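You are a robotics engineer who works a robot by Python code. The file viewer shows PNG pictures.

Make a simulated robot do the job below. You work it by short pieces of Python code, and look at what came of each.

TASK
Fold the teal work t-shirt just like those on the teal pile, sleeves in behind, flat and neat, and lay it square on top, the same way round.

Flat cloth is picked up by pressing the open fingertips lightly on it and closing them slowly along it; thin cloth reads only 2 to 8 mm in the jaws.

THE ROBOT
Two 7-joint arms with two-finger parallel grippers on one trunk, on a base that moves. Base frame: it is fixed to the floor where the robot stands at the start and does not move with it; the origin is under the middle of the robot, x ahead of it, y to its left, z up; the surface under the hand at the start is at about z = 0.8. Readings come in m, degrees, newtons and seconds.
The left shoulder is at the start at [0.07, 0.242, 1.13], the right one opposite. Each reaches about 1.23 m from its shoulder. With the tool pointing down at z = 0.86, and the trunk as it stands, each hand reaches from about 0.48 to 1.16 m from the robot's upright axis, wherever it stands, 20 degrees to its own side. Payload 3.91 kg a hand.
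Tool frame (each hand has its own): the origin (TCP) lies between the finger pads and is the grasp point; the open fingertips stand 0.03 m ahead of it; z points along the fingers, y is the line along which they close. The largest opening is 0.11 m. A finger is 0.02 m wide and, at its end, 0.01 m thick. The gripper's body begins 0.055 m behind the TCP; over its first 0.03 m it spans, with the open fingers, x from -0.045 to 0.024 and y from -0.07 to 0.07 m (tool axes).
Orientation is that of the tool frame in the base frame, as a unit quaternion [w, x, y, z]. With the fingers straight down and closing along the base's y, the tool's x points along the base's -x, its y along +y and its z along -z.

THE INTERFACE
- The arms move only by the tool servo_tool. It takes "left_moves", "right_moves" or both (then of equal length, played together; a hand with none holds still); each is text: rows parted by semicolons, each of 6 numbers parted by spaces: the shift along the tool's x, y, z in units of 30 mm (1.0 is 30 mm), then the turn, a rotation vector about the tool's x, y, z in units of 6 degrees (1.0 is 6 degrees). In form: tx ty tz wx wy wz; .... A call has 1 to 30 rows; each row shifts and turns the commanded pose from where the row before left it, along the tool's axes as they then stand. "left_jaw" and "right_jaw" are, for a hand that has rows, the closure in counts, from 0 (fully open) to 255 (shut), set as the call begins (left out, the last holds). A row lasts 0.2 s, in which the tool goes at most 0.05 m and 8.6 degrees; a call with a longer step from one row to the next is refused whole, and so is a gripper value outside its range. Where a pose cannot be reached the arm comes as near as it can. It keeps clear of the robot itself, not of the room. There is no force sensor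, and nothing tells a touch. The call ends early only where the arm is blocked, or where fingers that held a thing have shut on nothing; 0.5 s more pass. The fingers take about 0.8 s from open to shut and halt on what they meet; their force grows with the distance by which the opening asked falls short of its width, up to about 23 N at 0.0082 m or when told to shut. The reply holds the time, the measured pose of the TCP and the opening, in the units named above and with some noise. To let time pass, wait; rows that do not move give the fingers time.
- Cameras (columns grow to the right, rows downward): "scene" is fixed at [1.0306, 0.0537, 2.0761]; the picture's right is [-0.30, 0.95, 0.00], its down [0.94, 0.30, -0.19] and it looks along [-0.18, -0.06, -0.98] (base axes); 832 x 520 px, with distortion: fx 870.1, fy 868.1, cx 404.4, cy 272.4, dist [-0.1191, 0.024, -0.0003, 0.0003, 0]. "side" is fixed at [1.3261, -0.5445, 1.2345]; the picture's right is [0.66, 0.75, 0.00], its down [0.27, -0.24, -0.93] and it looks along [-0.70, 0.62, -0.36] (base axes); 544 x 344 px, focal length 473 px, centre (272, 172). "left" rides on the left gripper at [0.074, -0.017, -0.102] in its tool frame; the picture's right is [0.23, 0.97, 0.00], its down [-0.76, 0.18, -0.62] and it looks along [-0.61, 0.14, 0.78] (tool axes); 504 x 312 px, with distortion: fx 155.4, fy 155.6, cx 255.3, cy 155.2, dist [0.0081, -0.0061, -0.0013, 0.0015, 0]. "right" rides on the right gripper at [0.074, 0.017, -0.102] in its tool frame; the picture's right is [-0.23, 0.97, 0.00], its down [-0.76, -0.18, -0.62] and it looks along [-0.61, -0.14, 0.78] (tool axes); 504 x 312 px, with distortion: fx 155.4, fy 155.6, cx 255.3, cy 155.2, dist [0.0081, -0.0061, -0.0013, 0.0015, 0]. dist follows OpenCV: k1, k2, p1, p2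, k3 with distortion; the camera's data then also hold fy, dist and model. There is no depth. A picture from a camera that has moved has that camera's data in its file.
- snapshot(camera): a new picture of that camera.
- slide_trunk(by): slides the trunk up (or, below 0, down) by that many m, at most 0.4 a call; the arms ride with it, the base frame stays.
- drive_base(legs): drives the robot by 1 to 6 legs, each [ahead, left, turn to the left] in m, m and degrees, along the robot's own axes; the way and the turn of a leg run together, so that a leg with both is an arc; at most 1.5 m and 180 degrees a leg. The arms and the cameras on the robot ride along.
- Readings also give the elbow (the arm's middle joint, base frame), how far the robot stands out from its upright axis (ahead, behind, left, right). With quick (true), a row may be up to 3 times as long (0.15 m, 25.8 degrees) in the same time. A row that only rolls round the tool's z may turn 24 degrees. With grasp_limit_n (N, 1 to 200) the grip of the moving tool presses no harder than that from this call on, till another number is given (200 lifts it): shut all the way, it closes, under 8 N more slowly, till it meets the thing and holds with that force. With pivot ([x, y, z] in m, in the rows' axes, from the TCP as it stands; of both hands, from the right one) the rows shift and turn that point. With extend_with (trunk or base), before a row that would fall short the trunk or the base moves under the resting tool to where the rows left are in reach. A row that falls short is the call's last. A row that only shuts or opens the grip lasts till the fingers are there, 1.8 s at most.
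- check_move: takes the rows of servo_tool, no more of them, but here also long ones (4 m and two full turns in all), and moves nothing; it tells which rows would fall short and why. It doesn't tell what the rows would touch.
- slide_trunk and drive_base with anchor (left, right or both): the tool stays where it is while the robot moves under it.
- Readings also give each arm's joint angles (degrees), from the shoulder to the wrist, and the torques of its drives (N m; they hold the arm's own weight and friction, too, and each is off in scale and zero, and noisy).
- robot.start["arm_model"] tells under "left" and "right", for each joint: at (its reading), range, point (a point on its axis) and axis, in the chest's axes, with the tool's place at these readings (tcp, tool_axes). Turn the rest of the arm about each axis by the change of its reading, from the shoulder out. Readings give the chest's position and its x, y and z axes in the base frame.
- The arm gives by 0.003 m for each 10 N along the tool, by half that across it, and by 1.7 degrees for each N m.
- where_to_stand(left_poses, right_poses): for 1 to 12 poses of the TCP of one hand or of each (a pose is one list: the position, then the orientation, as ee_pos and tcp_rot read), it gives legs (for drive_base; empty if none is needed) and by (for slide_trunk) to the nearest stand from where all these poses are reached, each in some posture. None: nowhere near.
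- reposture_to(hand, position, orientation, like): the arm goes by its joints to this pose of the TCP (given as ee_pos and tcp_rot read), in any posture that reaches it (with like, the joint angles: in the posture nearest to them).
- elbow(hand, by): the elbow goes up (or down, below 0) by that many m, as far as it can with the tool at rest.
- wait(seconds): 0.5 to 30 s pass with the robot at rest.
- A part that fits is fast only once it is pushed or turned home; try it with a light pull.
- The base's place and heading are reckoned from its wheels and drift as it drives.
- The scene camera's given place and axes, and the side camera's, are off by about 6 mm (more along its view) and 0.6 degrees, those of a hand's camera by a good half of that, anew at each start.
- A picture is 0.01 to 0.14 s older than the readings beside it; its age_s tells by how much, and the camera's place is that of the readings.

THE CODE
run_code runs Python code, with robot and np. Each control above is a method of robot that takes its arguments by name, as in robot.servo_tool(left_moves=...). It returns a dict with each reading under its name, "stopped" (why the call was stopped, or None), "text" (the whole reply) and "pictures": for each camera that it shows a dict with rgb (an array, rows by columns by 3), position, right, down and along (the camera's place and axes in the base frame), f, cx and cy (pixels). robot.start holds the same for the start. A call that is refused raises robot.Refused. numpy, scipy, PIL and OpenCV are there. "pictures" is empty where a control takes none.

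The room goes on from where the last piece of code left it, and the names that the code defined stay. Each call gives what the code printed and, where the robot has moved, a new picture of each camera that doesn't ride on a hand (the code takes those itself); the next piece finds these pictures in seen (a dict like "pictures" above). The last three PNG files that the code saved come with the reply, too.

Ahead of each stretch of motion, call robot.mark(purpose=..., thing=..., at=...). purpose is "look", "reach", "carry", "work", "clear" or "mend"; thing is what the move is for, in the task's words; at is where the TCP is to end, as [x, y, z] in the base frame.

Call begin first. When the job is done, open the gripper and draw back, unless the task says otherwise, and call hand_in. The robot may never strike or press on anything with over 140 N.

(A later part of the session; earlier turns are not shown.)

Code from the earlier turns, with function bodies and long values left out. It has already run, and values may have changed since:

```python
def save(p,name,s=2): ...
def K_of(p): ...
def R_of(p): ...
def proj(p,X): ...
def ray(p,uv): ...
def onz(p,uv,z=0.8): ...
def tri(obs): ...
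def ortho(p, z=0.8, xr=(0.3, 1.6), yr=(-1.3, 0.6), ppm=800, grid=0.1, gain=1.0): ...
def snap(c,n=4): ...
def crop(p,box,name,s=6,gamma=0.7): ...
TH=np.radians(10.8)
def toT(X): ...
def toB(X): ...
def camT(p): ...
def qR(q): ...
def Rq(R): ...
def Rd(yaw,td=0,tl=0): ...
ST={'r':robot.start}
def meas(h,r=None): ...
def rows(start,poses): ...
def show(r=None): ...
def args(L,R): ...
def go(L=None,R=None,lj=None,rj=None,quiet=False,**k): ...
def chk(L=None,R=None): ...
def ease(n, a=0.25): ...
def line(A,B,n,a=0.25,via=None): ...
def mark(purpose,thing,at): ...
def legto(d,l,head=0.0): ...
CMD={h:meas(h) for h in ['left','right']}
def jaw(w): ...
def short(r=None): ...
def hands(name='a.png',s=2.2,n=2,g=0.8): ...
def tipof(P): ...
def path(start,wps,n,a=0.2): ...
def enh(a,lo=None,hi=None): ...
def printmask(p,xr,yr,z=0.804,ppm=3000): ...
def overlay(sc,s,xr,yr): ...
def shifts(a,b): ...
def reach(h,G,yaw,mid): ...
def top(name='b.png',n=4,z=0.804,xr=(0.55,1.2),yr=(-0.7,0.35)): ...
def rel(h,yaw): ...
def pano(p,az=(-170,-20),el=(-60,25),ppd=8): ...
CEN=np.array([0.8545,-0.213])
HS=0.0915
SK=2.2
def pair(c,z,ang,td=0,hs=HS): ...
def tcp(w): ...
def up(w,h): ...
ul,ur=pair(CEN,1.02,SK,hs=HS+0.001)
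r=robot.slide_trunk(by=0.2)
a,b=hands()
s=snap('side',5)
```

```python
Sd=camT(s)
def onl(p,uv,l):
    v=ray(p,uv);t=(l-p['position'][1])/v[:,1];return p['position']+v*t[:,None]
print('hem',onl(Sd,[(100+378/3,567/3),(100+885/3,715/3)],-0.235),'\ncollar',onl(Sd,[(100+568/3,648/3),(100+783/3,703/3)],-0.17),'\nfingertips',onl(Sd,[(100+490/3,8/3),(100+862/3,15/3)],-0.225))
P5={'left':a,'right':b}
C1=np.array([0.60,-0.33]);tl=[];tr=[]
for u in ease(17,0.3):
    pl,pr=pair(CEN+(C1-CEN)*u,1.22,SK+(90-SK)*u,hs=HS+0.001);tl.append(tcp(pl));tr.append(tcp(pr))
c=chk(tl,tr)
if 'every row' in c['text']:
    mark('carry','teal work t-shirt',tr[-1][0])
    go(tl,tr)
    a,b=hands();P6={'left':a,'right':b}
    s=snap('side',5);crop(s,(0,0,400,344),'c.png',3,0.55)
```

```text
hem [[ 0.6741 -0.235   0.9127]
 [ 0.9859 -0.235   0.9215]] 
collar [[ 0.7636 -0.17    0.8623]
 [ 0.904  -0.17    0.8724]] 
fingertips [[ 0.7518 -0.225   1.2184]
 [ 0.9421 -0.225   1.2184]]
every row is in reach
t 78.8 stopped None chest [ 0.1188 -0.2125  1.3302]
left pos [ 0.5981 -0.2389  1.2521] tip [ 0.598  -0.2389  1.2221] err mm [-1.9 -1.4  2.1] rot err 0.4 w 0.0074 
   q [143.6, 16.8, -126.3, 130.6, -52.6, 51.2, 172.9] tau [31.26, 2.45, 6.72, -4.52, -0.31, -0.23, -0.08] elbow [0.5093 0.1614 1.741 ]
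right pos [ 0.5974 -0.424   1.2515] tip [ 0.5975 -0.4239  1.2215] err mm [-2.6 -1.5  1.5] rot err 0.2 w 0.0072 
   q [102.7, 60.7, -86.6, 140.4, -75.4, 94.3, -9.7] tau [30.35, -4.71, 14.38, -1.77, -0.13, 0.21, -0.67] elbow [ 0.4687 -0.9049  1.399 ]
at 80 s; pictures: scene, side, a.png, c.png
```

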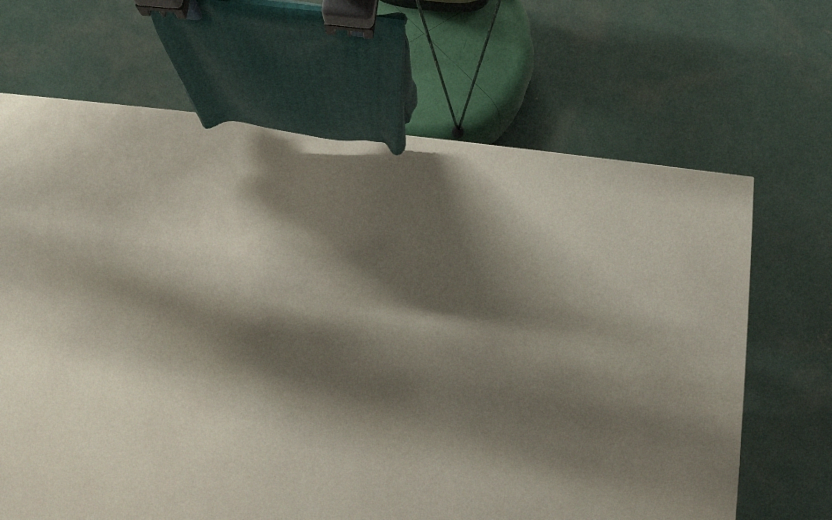

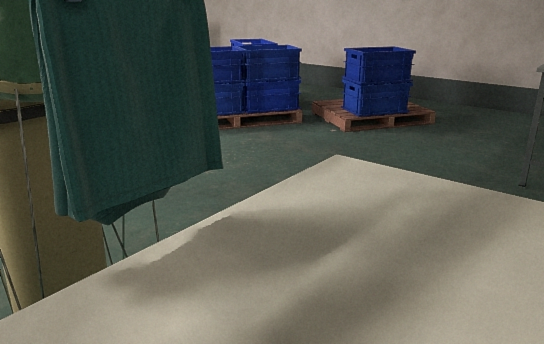

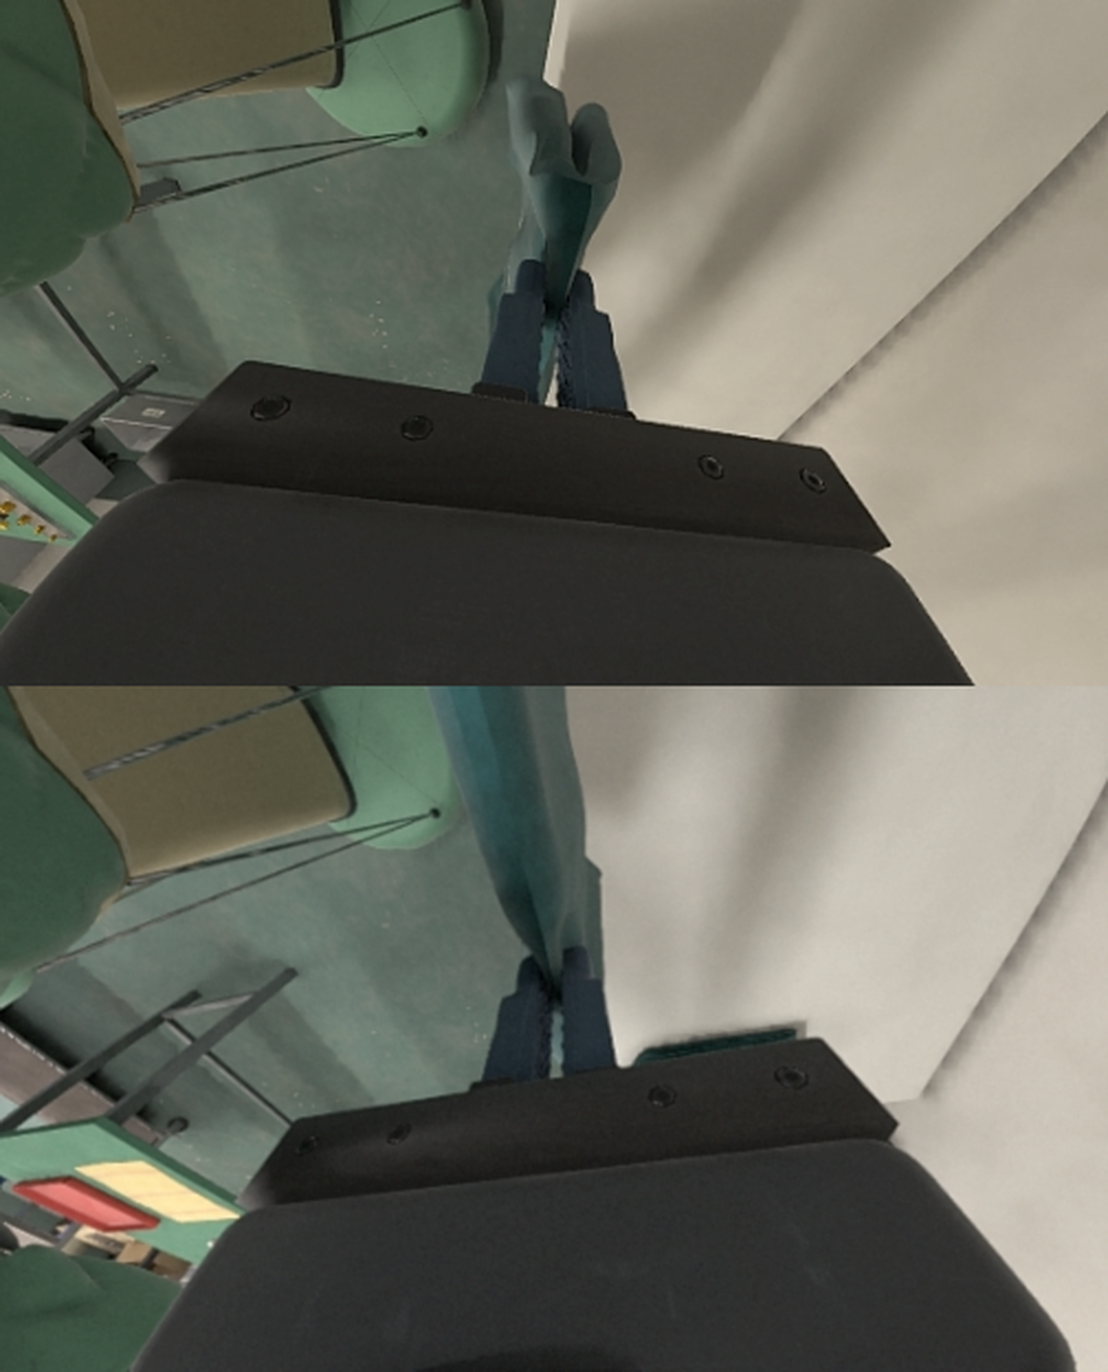

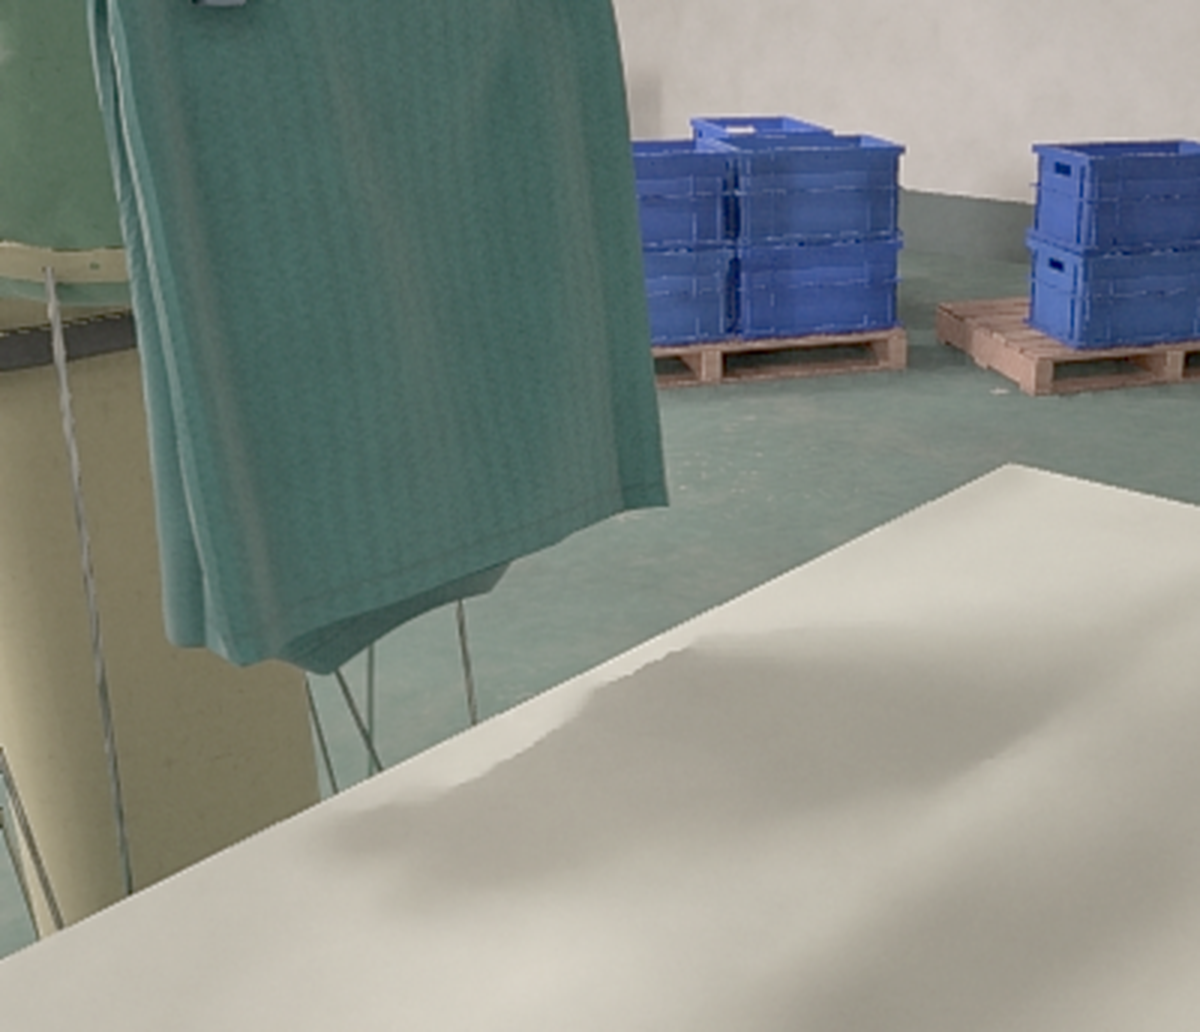

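```python
sc=snap('scene',5);crop(sc,(120,0,470,190),'a.png',4,0.6)
S1,S2=camT(sc),camT(s)
print(tri([(S1,(205,128)),(S2,(243/3-.5,665/3-.5))]),tri([(S1,(400,154)),(S2,(668/3-.5,505/3-.5))]))
def laypath(lc,W,n,ang=90,a=0.15):
    L=[];R=[]
    for d,z,t in W:
        pl,pr=pair([d,lc],z,ang,t,hs=HS+0.001);L.append(pl);R.append(pr)
    return path(CMD['left'],L,n,a),path(CMD['right'],R,n,a)
W=[(0.61,1.16,0),(0.66,1.12,-2),(0.76,1.035,-10),(0.87,0.935,-24),(0.95,0.866,-35)]
tl,tr=laypath(-0.33,W,26);chk(tl,tr)
```

```text
(array([ 0.6258, -0.4729,  0.9289]), array([0.0064, 0.0064])) (array([ 0.6338, -0.1944,  0.9294]), array([0.0048, 0.0048]))
every row is in reach
at 81 s; pictures: scene, side, a.png
```

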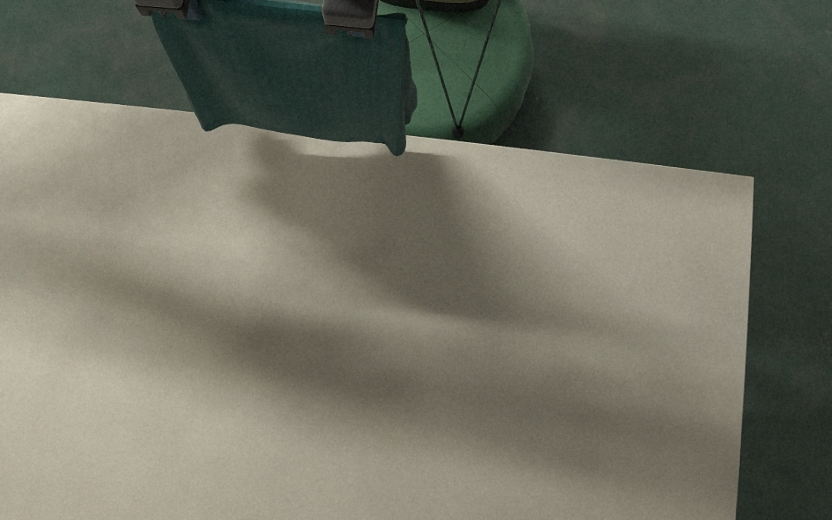

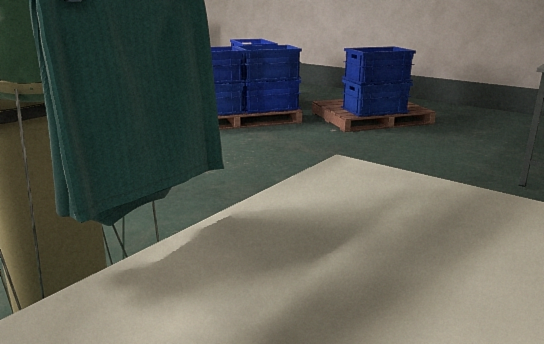

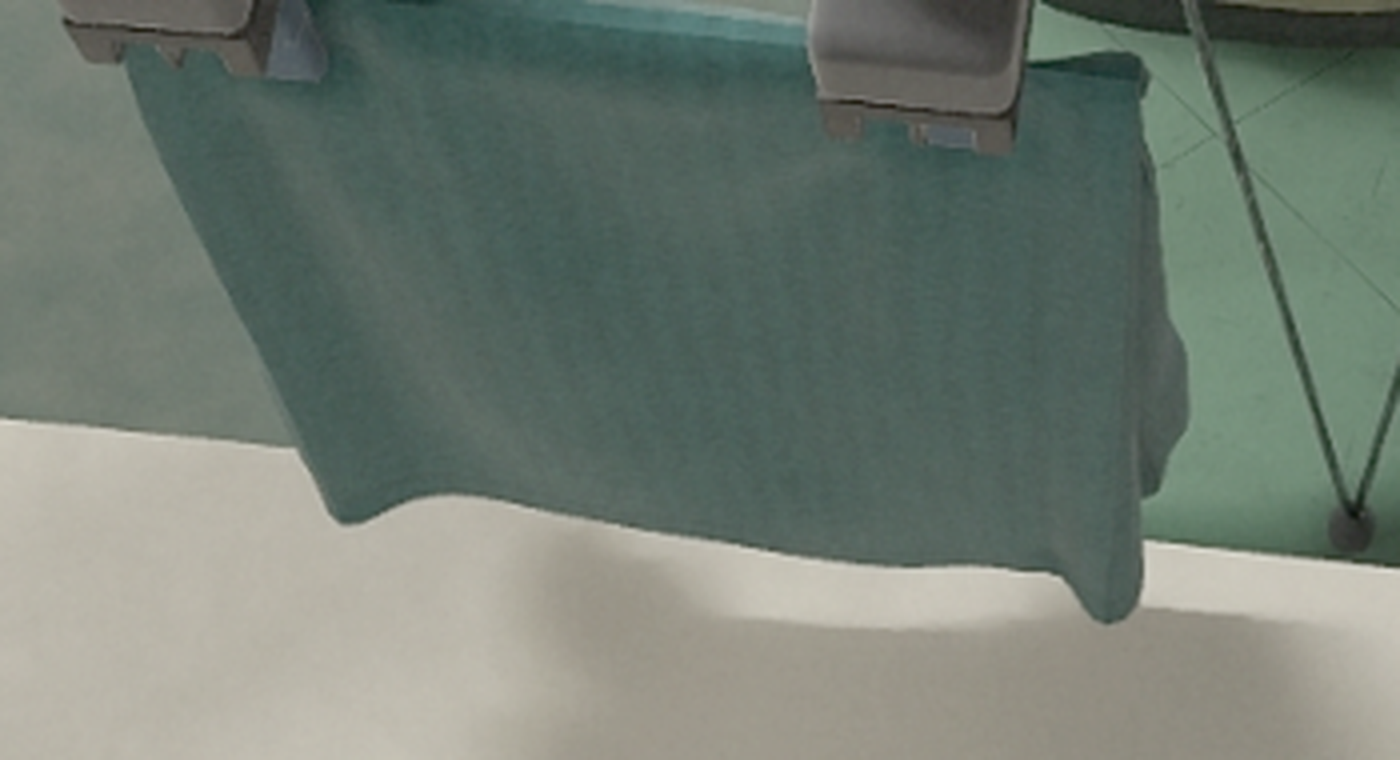

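```python
def basepose(r=None):
    x,y,h=(r or ST['r'])['robot x, y, heading'];return toT([x,y,0]),h-np.degrees(TH)
b0,h0=basepose();print(b0,h0)
pre={h:meas(h) for h in ['left','right']}
dl=-1.013-(-0.3315)
mark('carry','teal work t-shirt',CMD['right'][0]+[0,dl,0])
r=robot.drive_base(legs=[[0.0,dl,0.0]]);ST['r']=r;print(r['stopped'],basepose())
CMD={h:meas(h) for h in ['left','right']}
show()
a,b=hands(n=6);P7={'left':a,'right':b}
save(np.hstack([ortho(camT(q),0.843,(0.5,1.1),(-1.25,-0.8),1600,0.05,1.3) for q in (a,b)]),'b.png',1)
```

```text
[ 0.1088 -0.2094  0.    ] 0.0
None (array([ 0.112 , -0.8975,  0.    ]), np.float64(0.29999999999999893))
t 85.5 stopped None chest [ 0.123  -0.8992  1.3302]
left pos [ 0.6019 -0.9249  1.2524] tip [ 0.6018 -0.9249  1.2224] err mm [0. 0. 0.] rot err 0.0 w 0.0074 
   q [143.6, 16.9, -126.3, 130.7, -52.5, 51.2, 172.9] tau [32.2, 0.67, 7.09, -4.73, -0.12, -0.31, -0.04] elbow [ 0.5125 -0.5264  1.742 ]
right pos [ 0.6008 -1.1099  1.2517] tip [ 0.6008 -1.1099  1.2217] err mm [0. 0. 0.] rot err 0.0 w 0.0072 
   q [102.8, 60.6, -86.6, 140.4, -75.4, 94.3, -9.5] tau [30.08, -4.16, 14.46, -2.02, -0.08, 0.12, -0.64] elbow [ 0.4731 -1.5918  1.399 ]
at 86 s; pictures: scene, side, a.png, b.png
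```

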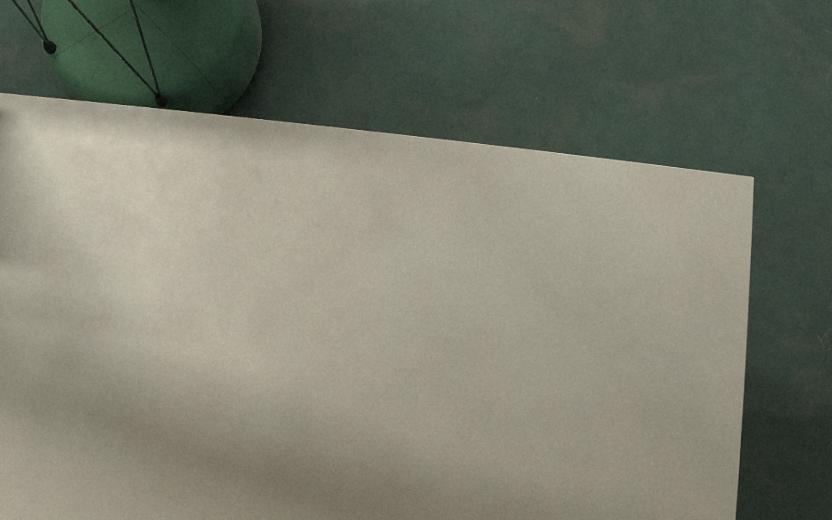

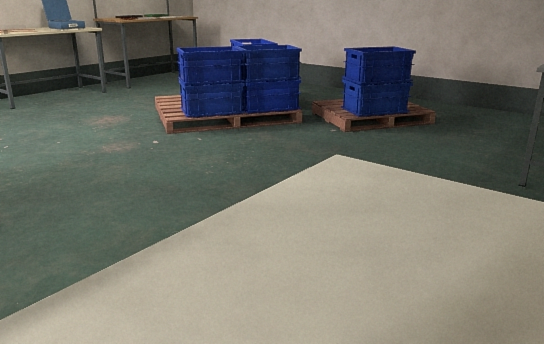

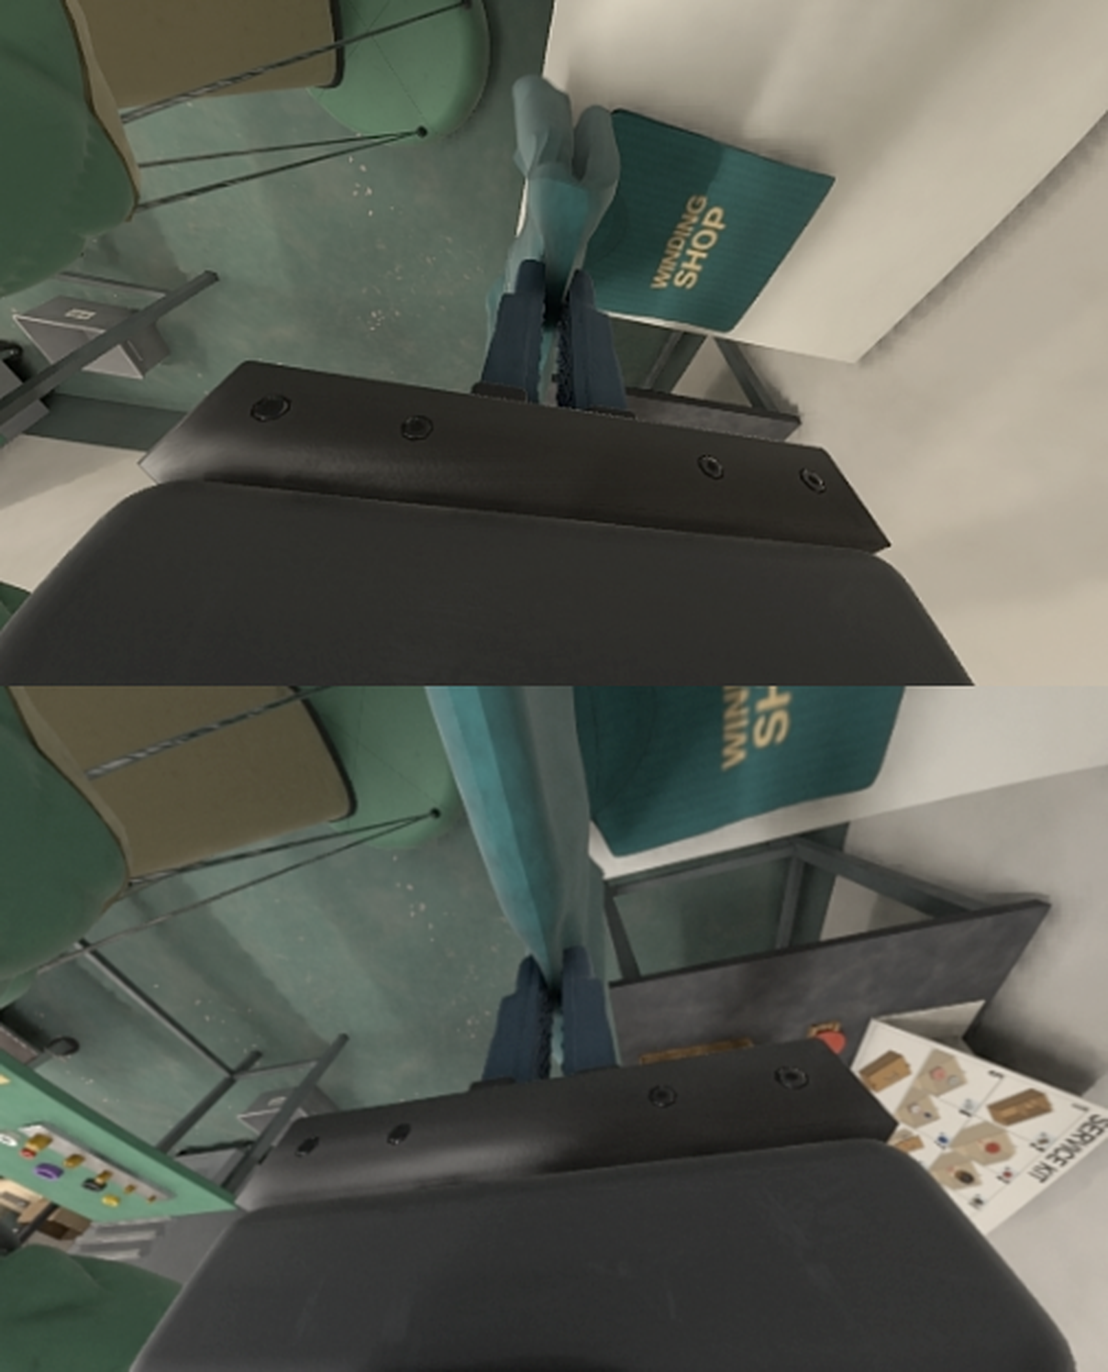

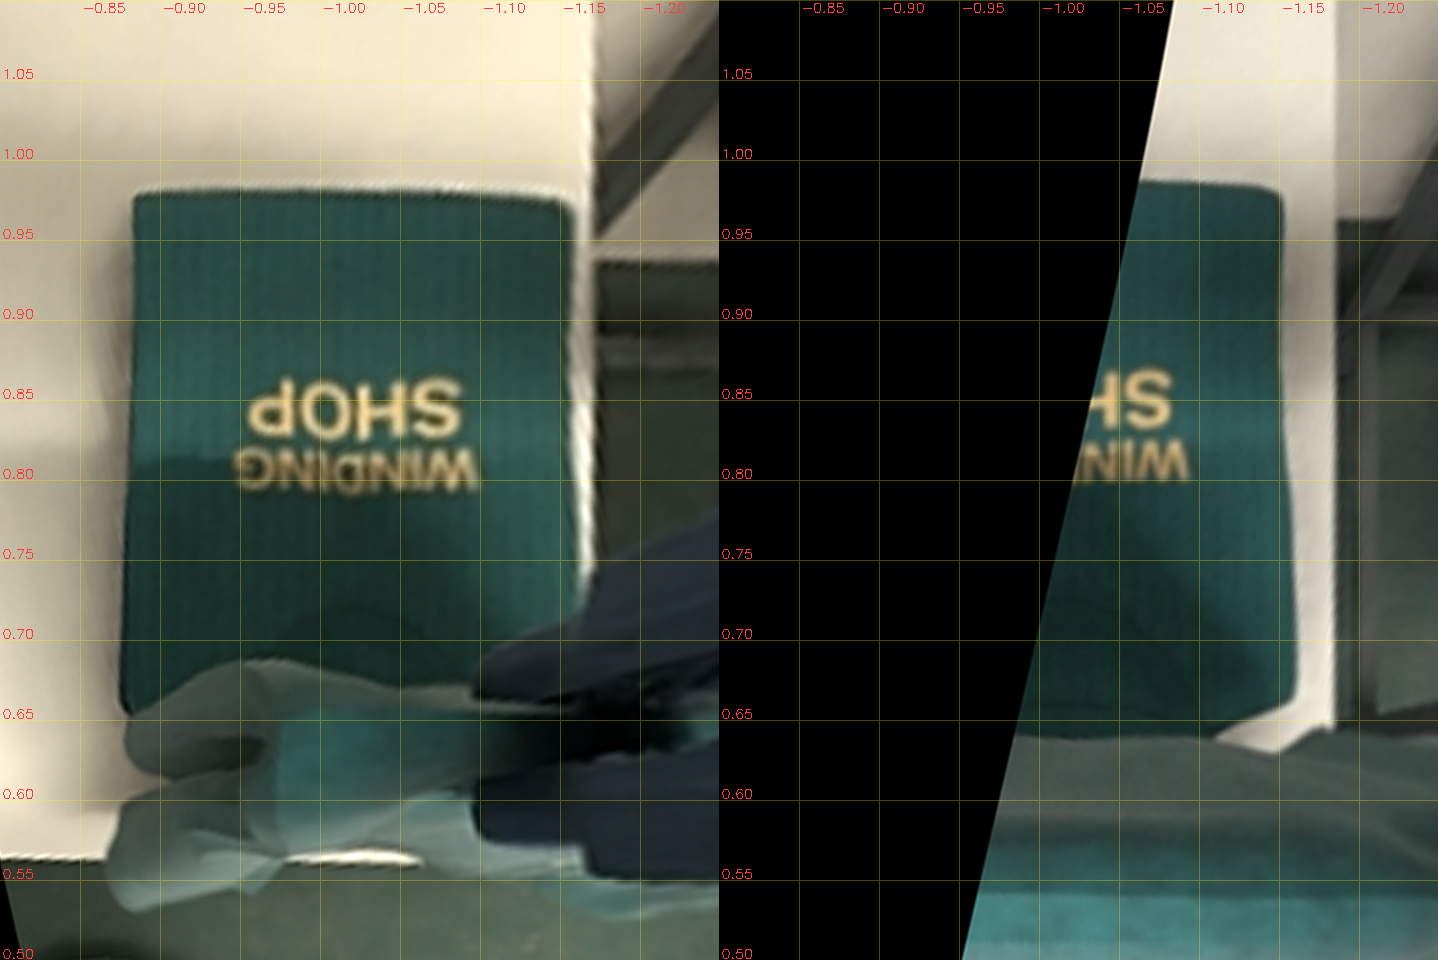

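```python
LC=-1.0185
W1=[(0.603,1.17,0),(0.615,1.138,0),(0.68,1.112,-2),(0.728,1.092,-5),(0.803,1.042,-11)]
W2=[(0.86,0.992,-19),(0.903,0.942,-28),(0.935,0.892,-35),(0.948,0.862,-38)]
tl,tr=laypath(LC,W1+W2,28);c=chk(tl,tr)
tl,tr=laypath(LC,W1,18)
if 'every row' in c['text']:
    mark('carry','teal work t-shirt onto the teal pile',[0.966,LC-HS,0.886])
    go(tl,tr)
    a,b=hands(n=4);P8={'left':a,'right':b}
    crop(a,(100,0,400,190),'b.png',4.5,0.6)
```

```text
every row is in reach
t 91.0 stopped None chest [ 0.1266 -0.9002  1.3303]
left pos [ 0.8102 -0.9256  1.0703] tip [ 0.8045 -0.9255  1.0409] err mm [ 1.5  0.4 -1.1] rot err 0.2 w 0.0074 
   q [120.9, 10.6, -137.3, 102.9, -48.6, 52.9, 149.8] tau [46.24, 1.58, 8.97, -2.2, 0.02, -0.17, -0.02] elbow [ 0.6561 -0.5792  1.5831]
right pos [ 0.8102 -1.1119  1.07  ] tip [ 0.8045 -1.112   1.0405] err mm [ 1.5 -0.9 -1.4] rot err 0.2 w 0.0071 
   q [88.4, 49.5, -95.3, 110.6, -84.4, 89.5, -29.0] tau [44.24, 1.51, 18.31, 3.16, 0.16, 0.29, -0.65] elbow [ 0.5619 -1.5263  1.317 ]
at 91 s; pictures: scene, side, a.png, b.png
```

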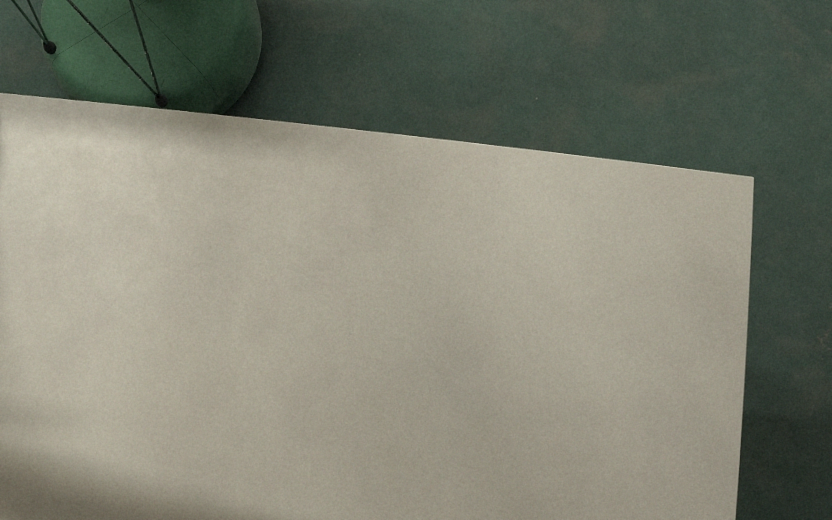

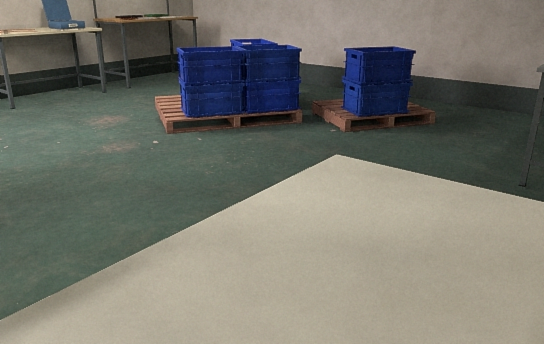

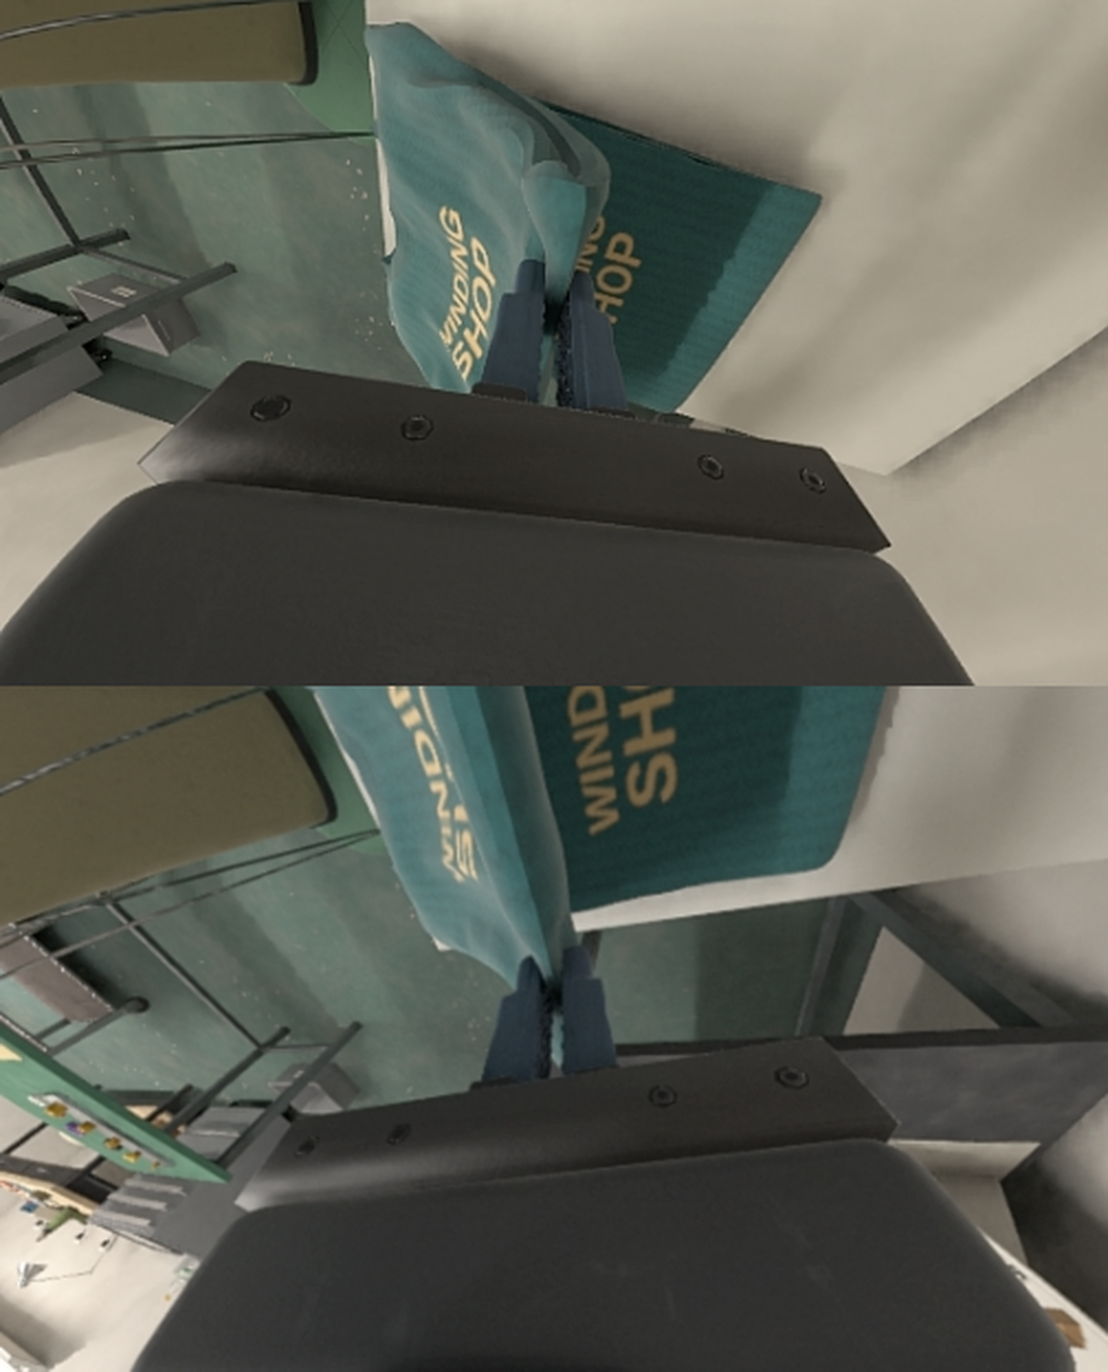

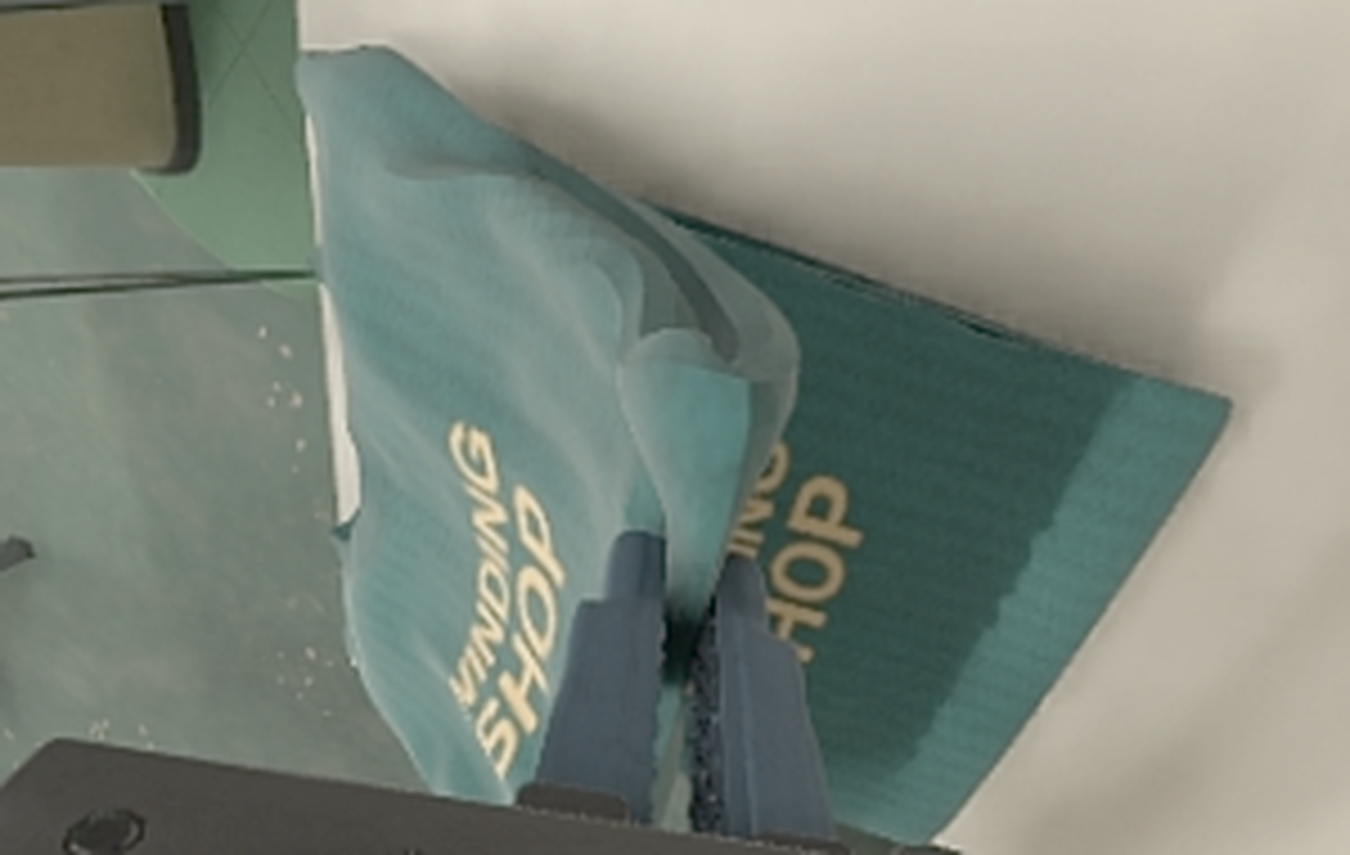

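```python
tl,tr=laypath(LC,W2,16)
go(tl,tr)
a,b=hands(n=4);P9={'left':a,'right':b}
save(np.hstack([ortho(camT(q),0.855,(0.5,1.1),(-1.25,-0.8),1600,0.05,1.3) for q in (a,b)]),'b.png',1)
crop(a,(150,0,504,200),'c.png',4,0.6)
```

```text
t 94.8 stopped None chest [ 0.1266 -0.8993  1.3281]
left pos [ 0.9676 -0.9256  0.8884] tip [ 0.949  -0.9256  0.8649] err mm [1.1 0.4 2.8] rot err 0.5 w 0.0084 
   q [86.5, 3.6, -124.7, 50.3, -44.4, 91.1, 126.5] tau [51.71, 0.22, 5.34, -0.94, -0.92, -0.77, -0.1] elbow [ 0.7218 -0.6508  1.275 ]
right pos [ 0.9675 -1.1111  0.8879] tip [ 0.9491 -1.111   0.8642] err mm [ 1.1 -0.1  2.3] rot err 0.1 w 0.0076 
   q [76.8, 27.1, -98.7, 61.0, -72.3, 102.5, -55.9] tau [51.79, 2.32, 13.11, 1.4, -0.45, -0.64, -0.67] elbow [ 0.6663 -1.3528  1.21  ]
at 95 s; pictures: scene, side, a.png, b.png, c.png
```

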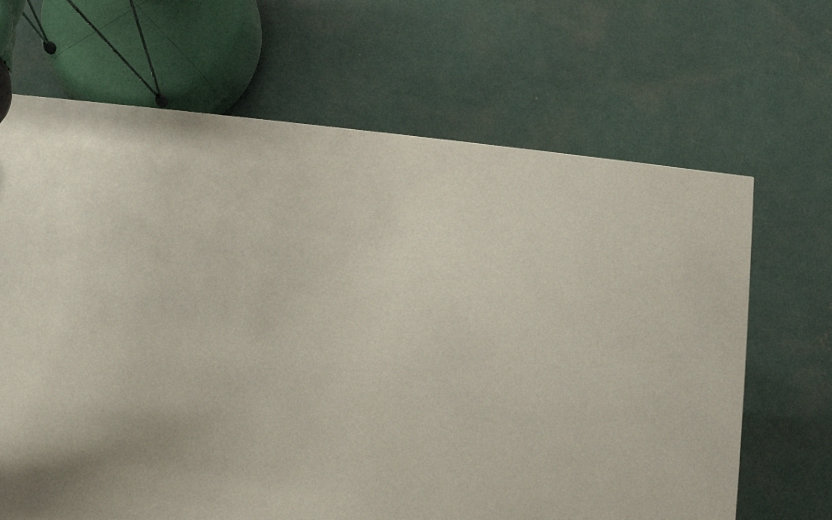

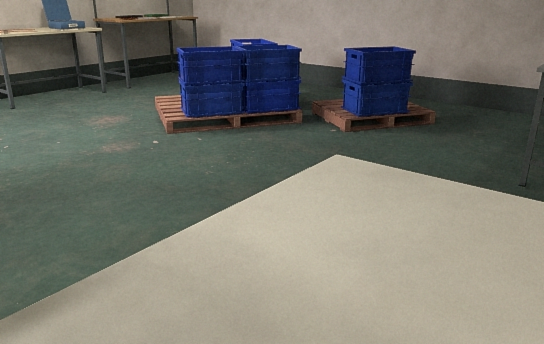

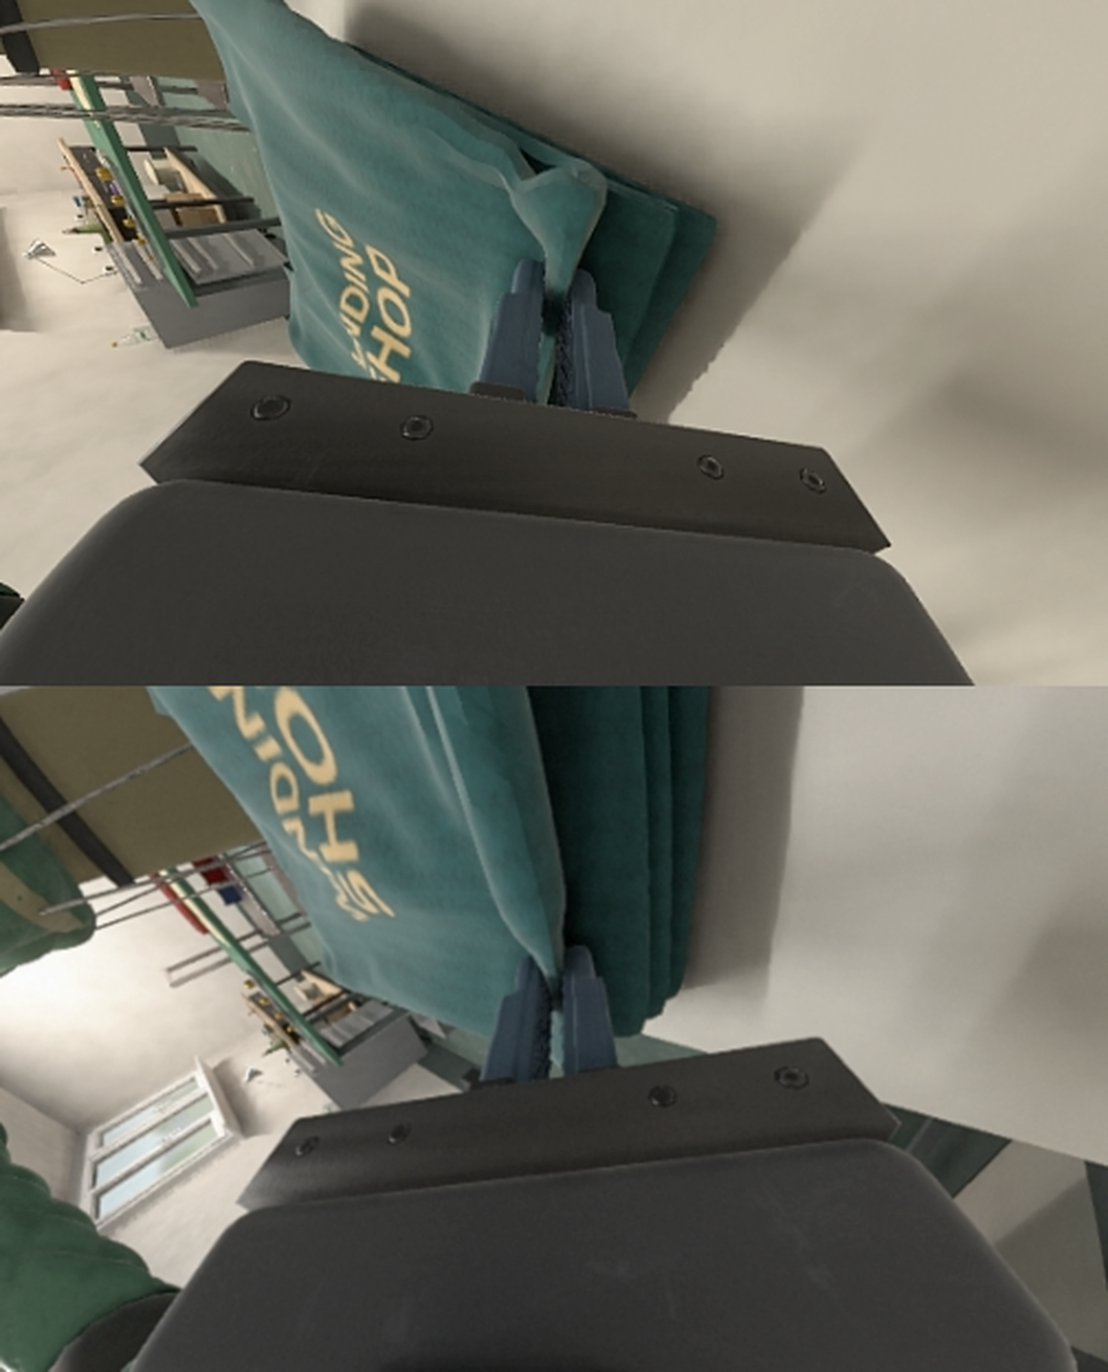

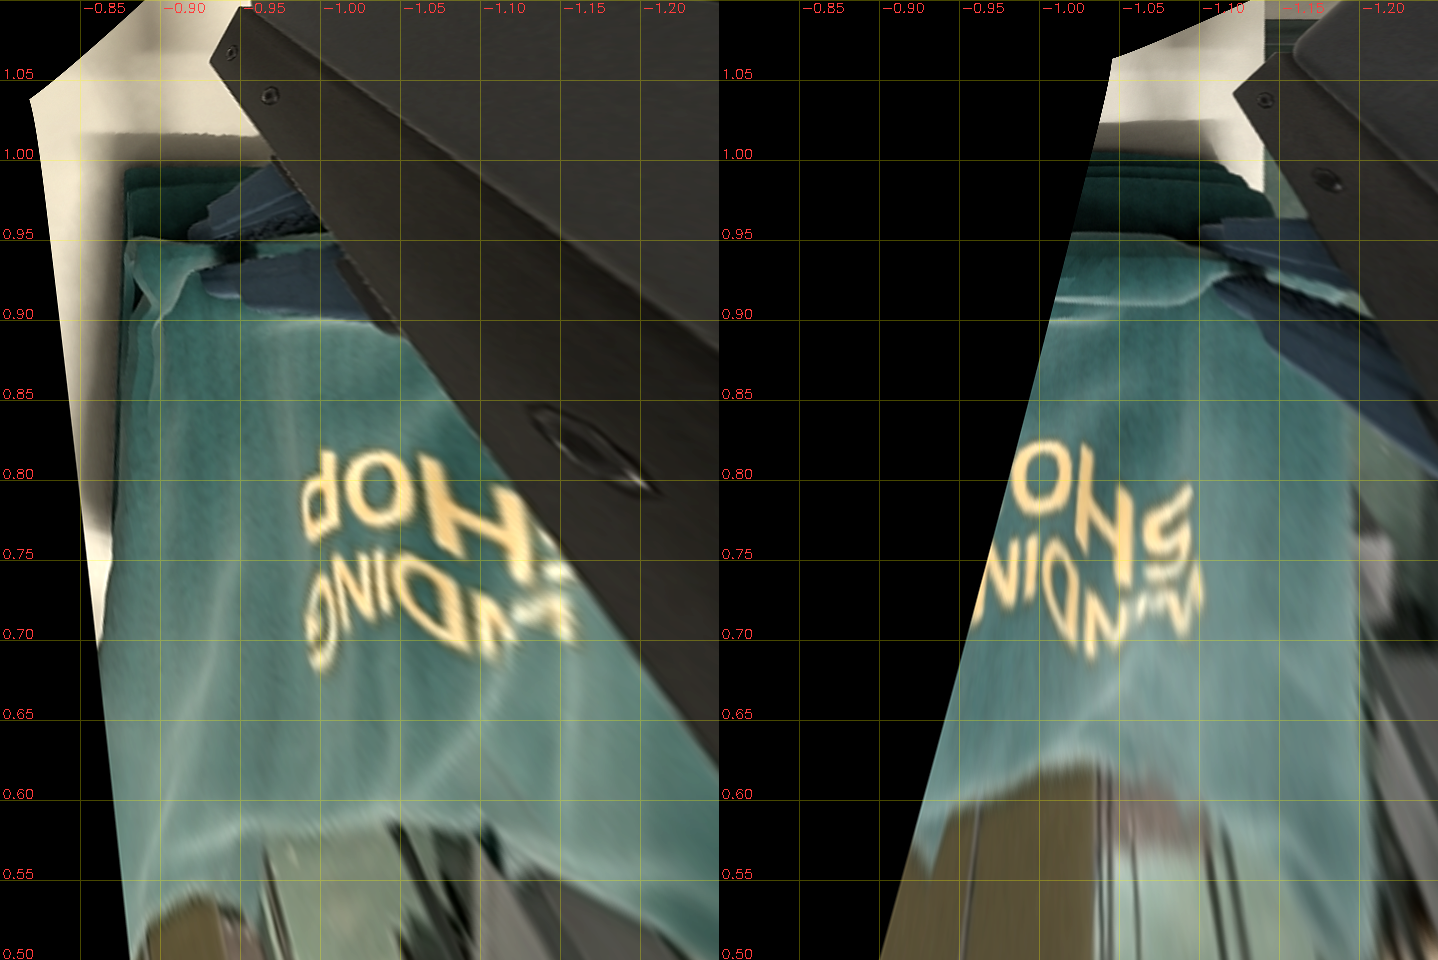

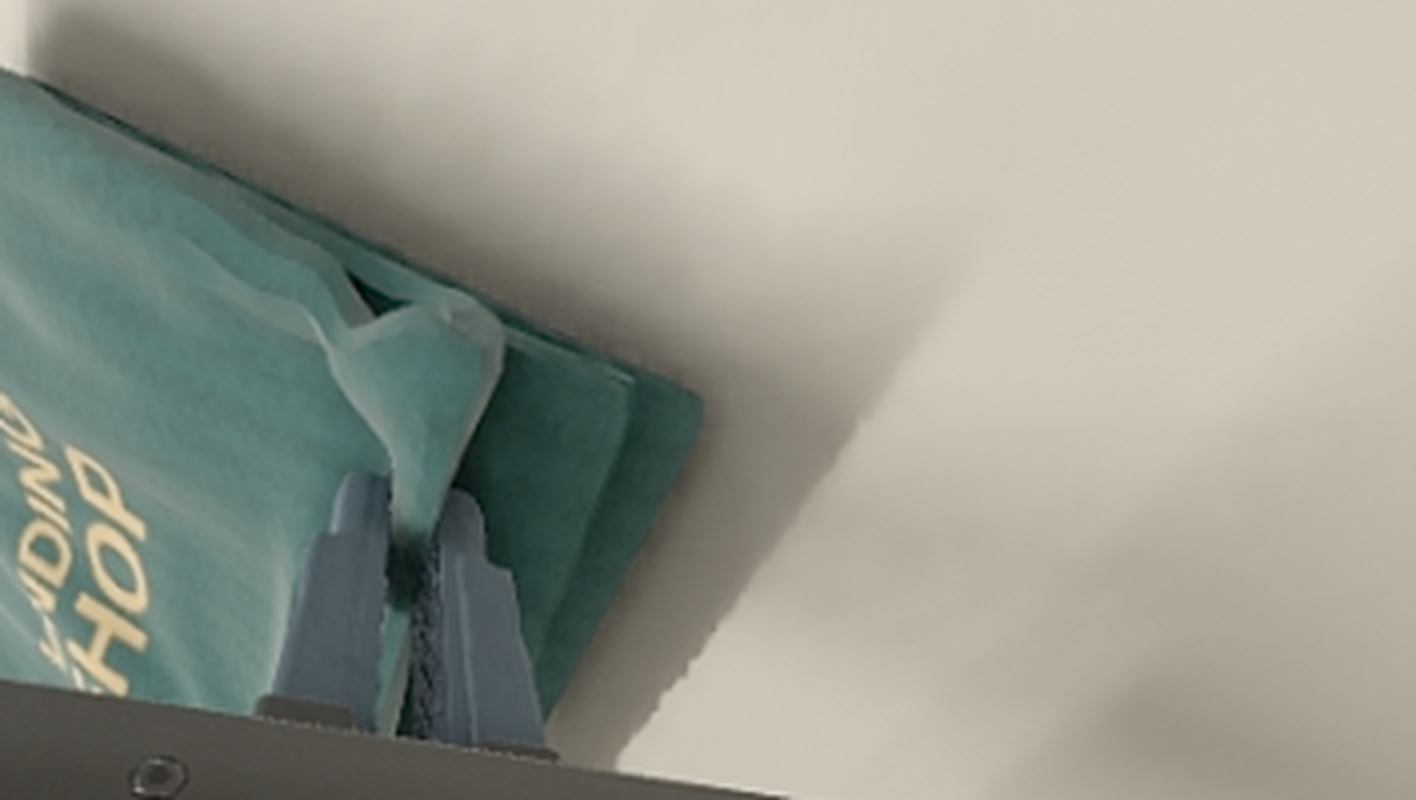

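```python
A,B=camT(a),camT(b)
def fromortho(q,px,py,z=0.855,x0=0):
    return proj(q,[[1.1-py/1600,-0.8-(px-x0)/1600,z]])[0]
for nm,pa,pb in [('O centre',(380,490),(1042,475)),('O top',(380,452),(1042,441)),('H end1',(425,457),(1086,446)),('H end2',(500,487),(1125,487)),('H end3',(522,583),(1125,585)),('D top',(410,560),(1052,540)),('N low',(490,655),(1090,655)),('W',(570,638),(1183,635))]:
    print(nm,tri([(A,fromortho(A,*pa)),(B,fromortho(B,*pb,x0=720))]))
print('pile corner',tri([(A,(150+635/4,375/4)),(camT(P8['left']),(100+1230/4.5,400/4.5)),(camT(P7['left']),(834/2.2,177/2.2))]))
print('pile corner before',tri([(camT(P8['left']),(100+1230/4.5,400/4.5)),(camT(P7['left']),(834/2.2,177/2.2))]))
print('pile low corner',onz(A,[(150+702/4,398/4)],0.805))
print('P7 stereo',tri([(camT(P7['left']),fromortho(camT(P7['left']),478,488,0.843)),(camT(P7['right']),fromortho(camT(P7['right']),1189,480,0.843,720))]))
crop(a,(60,0,300,190),'a.png',5,0.6);crop(b,(50,0,340,180),'b.png',5,0.6)
```

```text
O centre (array([ 0.8325, -1.0063,  0.8718]), array([0.004, 0.004]))
O top (array([ 0.8521, -1.0065,  0.872 ]), array([0.0038, 0.0038]))
H end1 (array([ 0.8492, -1.0303,  0.8718]), array([0.0037, 0.0037]))
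H end2 (array([ 0.85  , -1.0499,  0.8811]), array([0.0036, 0.0036]))
H end3 (array([ 0.8157, -1.0492,  0.8858]), array([0.0039, 0.0039]))
D top (array([ 0.8078, -1.0129,  0.8764]), array([0.0048, 0.0048]))
N low (array([ 0.7853, -1.0332,  0.8864]), array([0.004, 0.004]))
W (array([ 0.7843, -1.0771,  0.8832]), array([0.0039, 0.0039]))
pile corner (array([ 0.9772, -0.8829,  0.8424]), array([0.0015, 0.0014, 0.0011]))
pile corner before (array([ 0.9829, -0.8843,  0.8336]), array([0.0001, 0.0001]))
pile low corner [[ 0.9837 -0.8883  0.805 ]]
P7 stereo (array([ 0.7919, -1.0918,  0.8577]), array([0.0027, 0.0027]))
at 95 s; pictures: a.png, b.png
```

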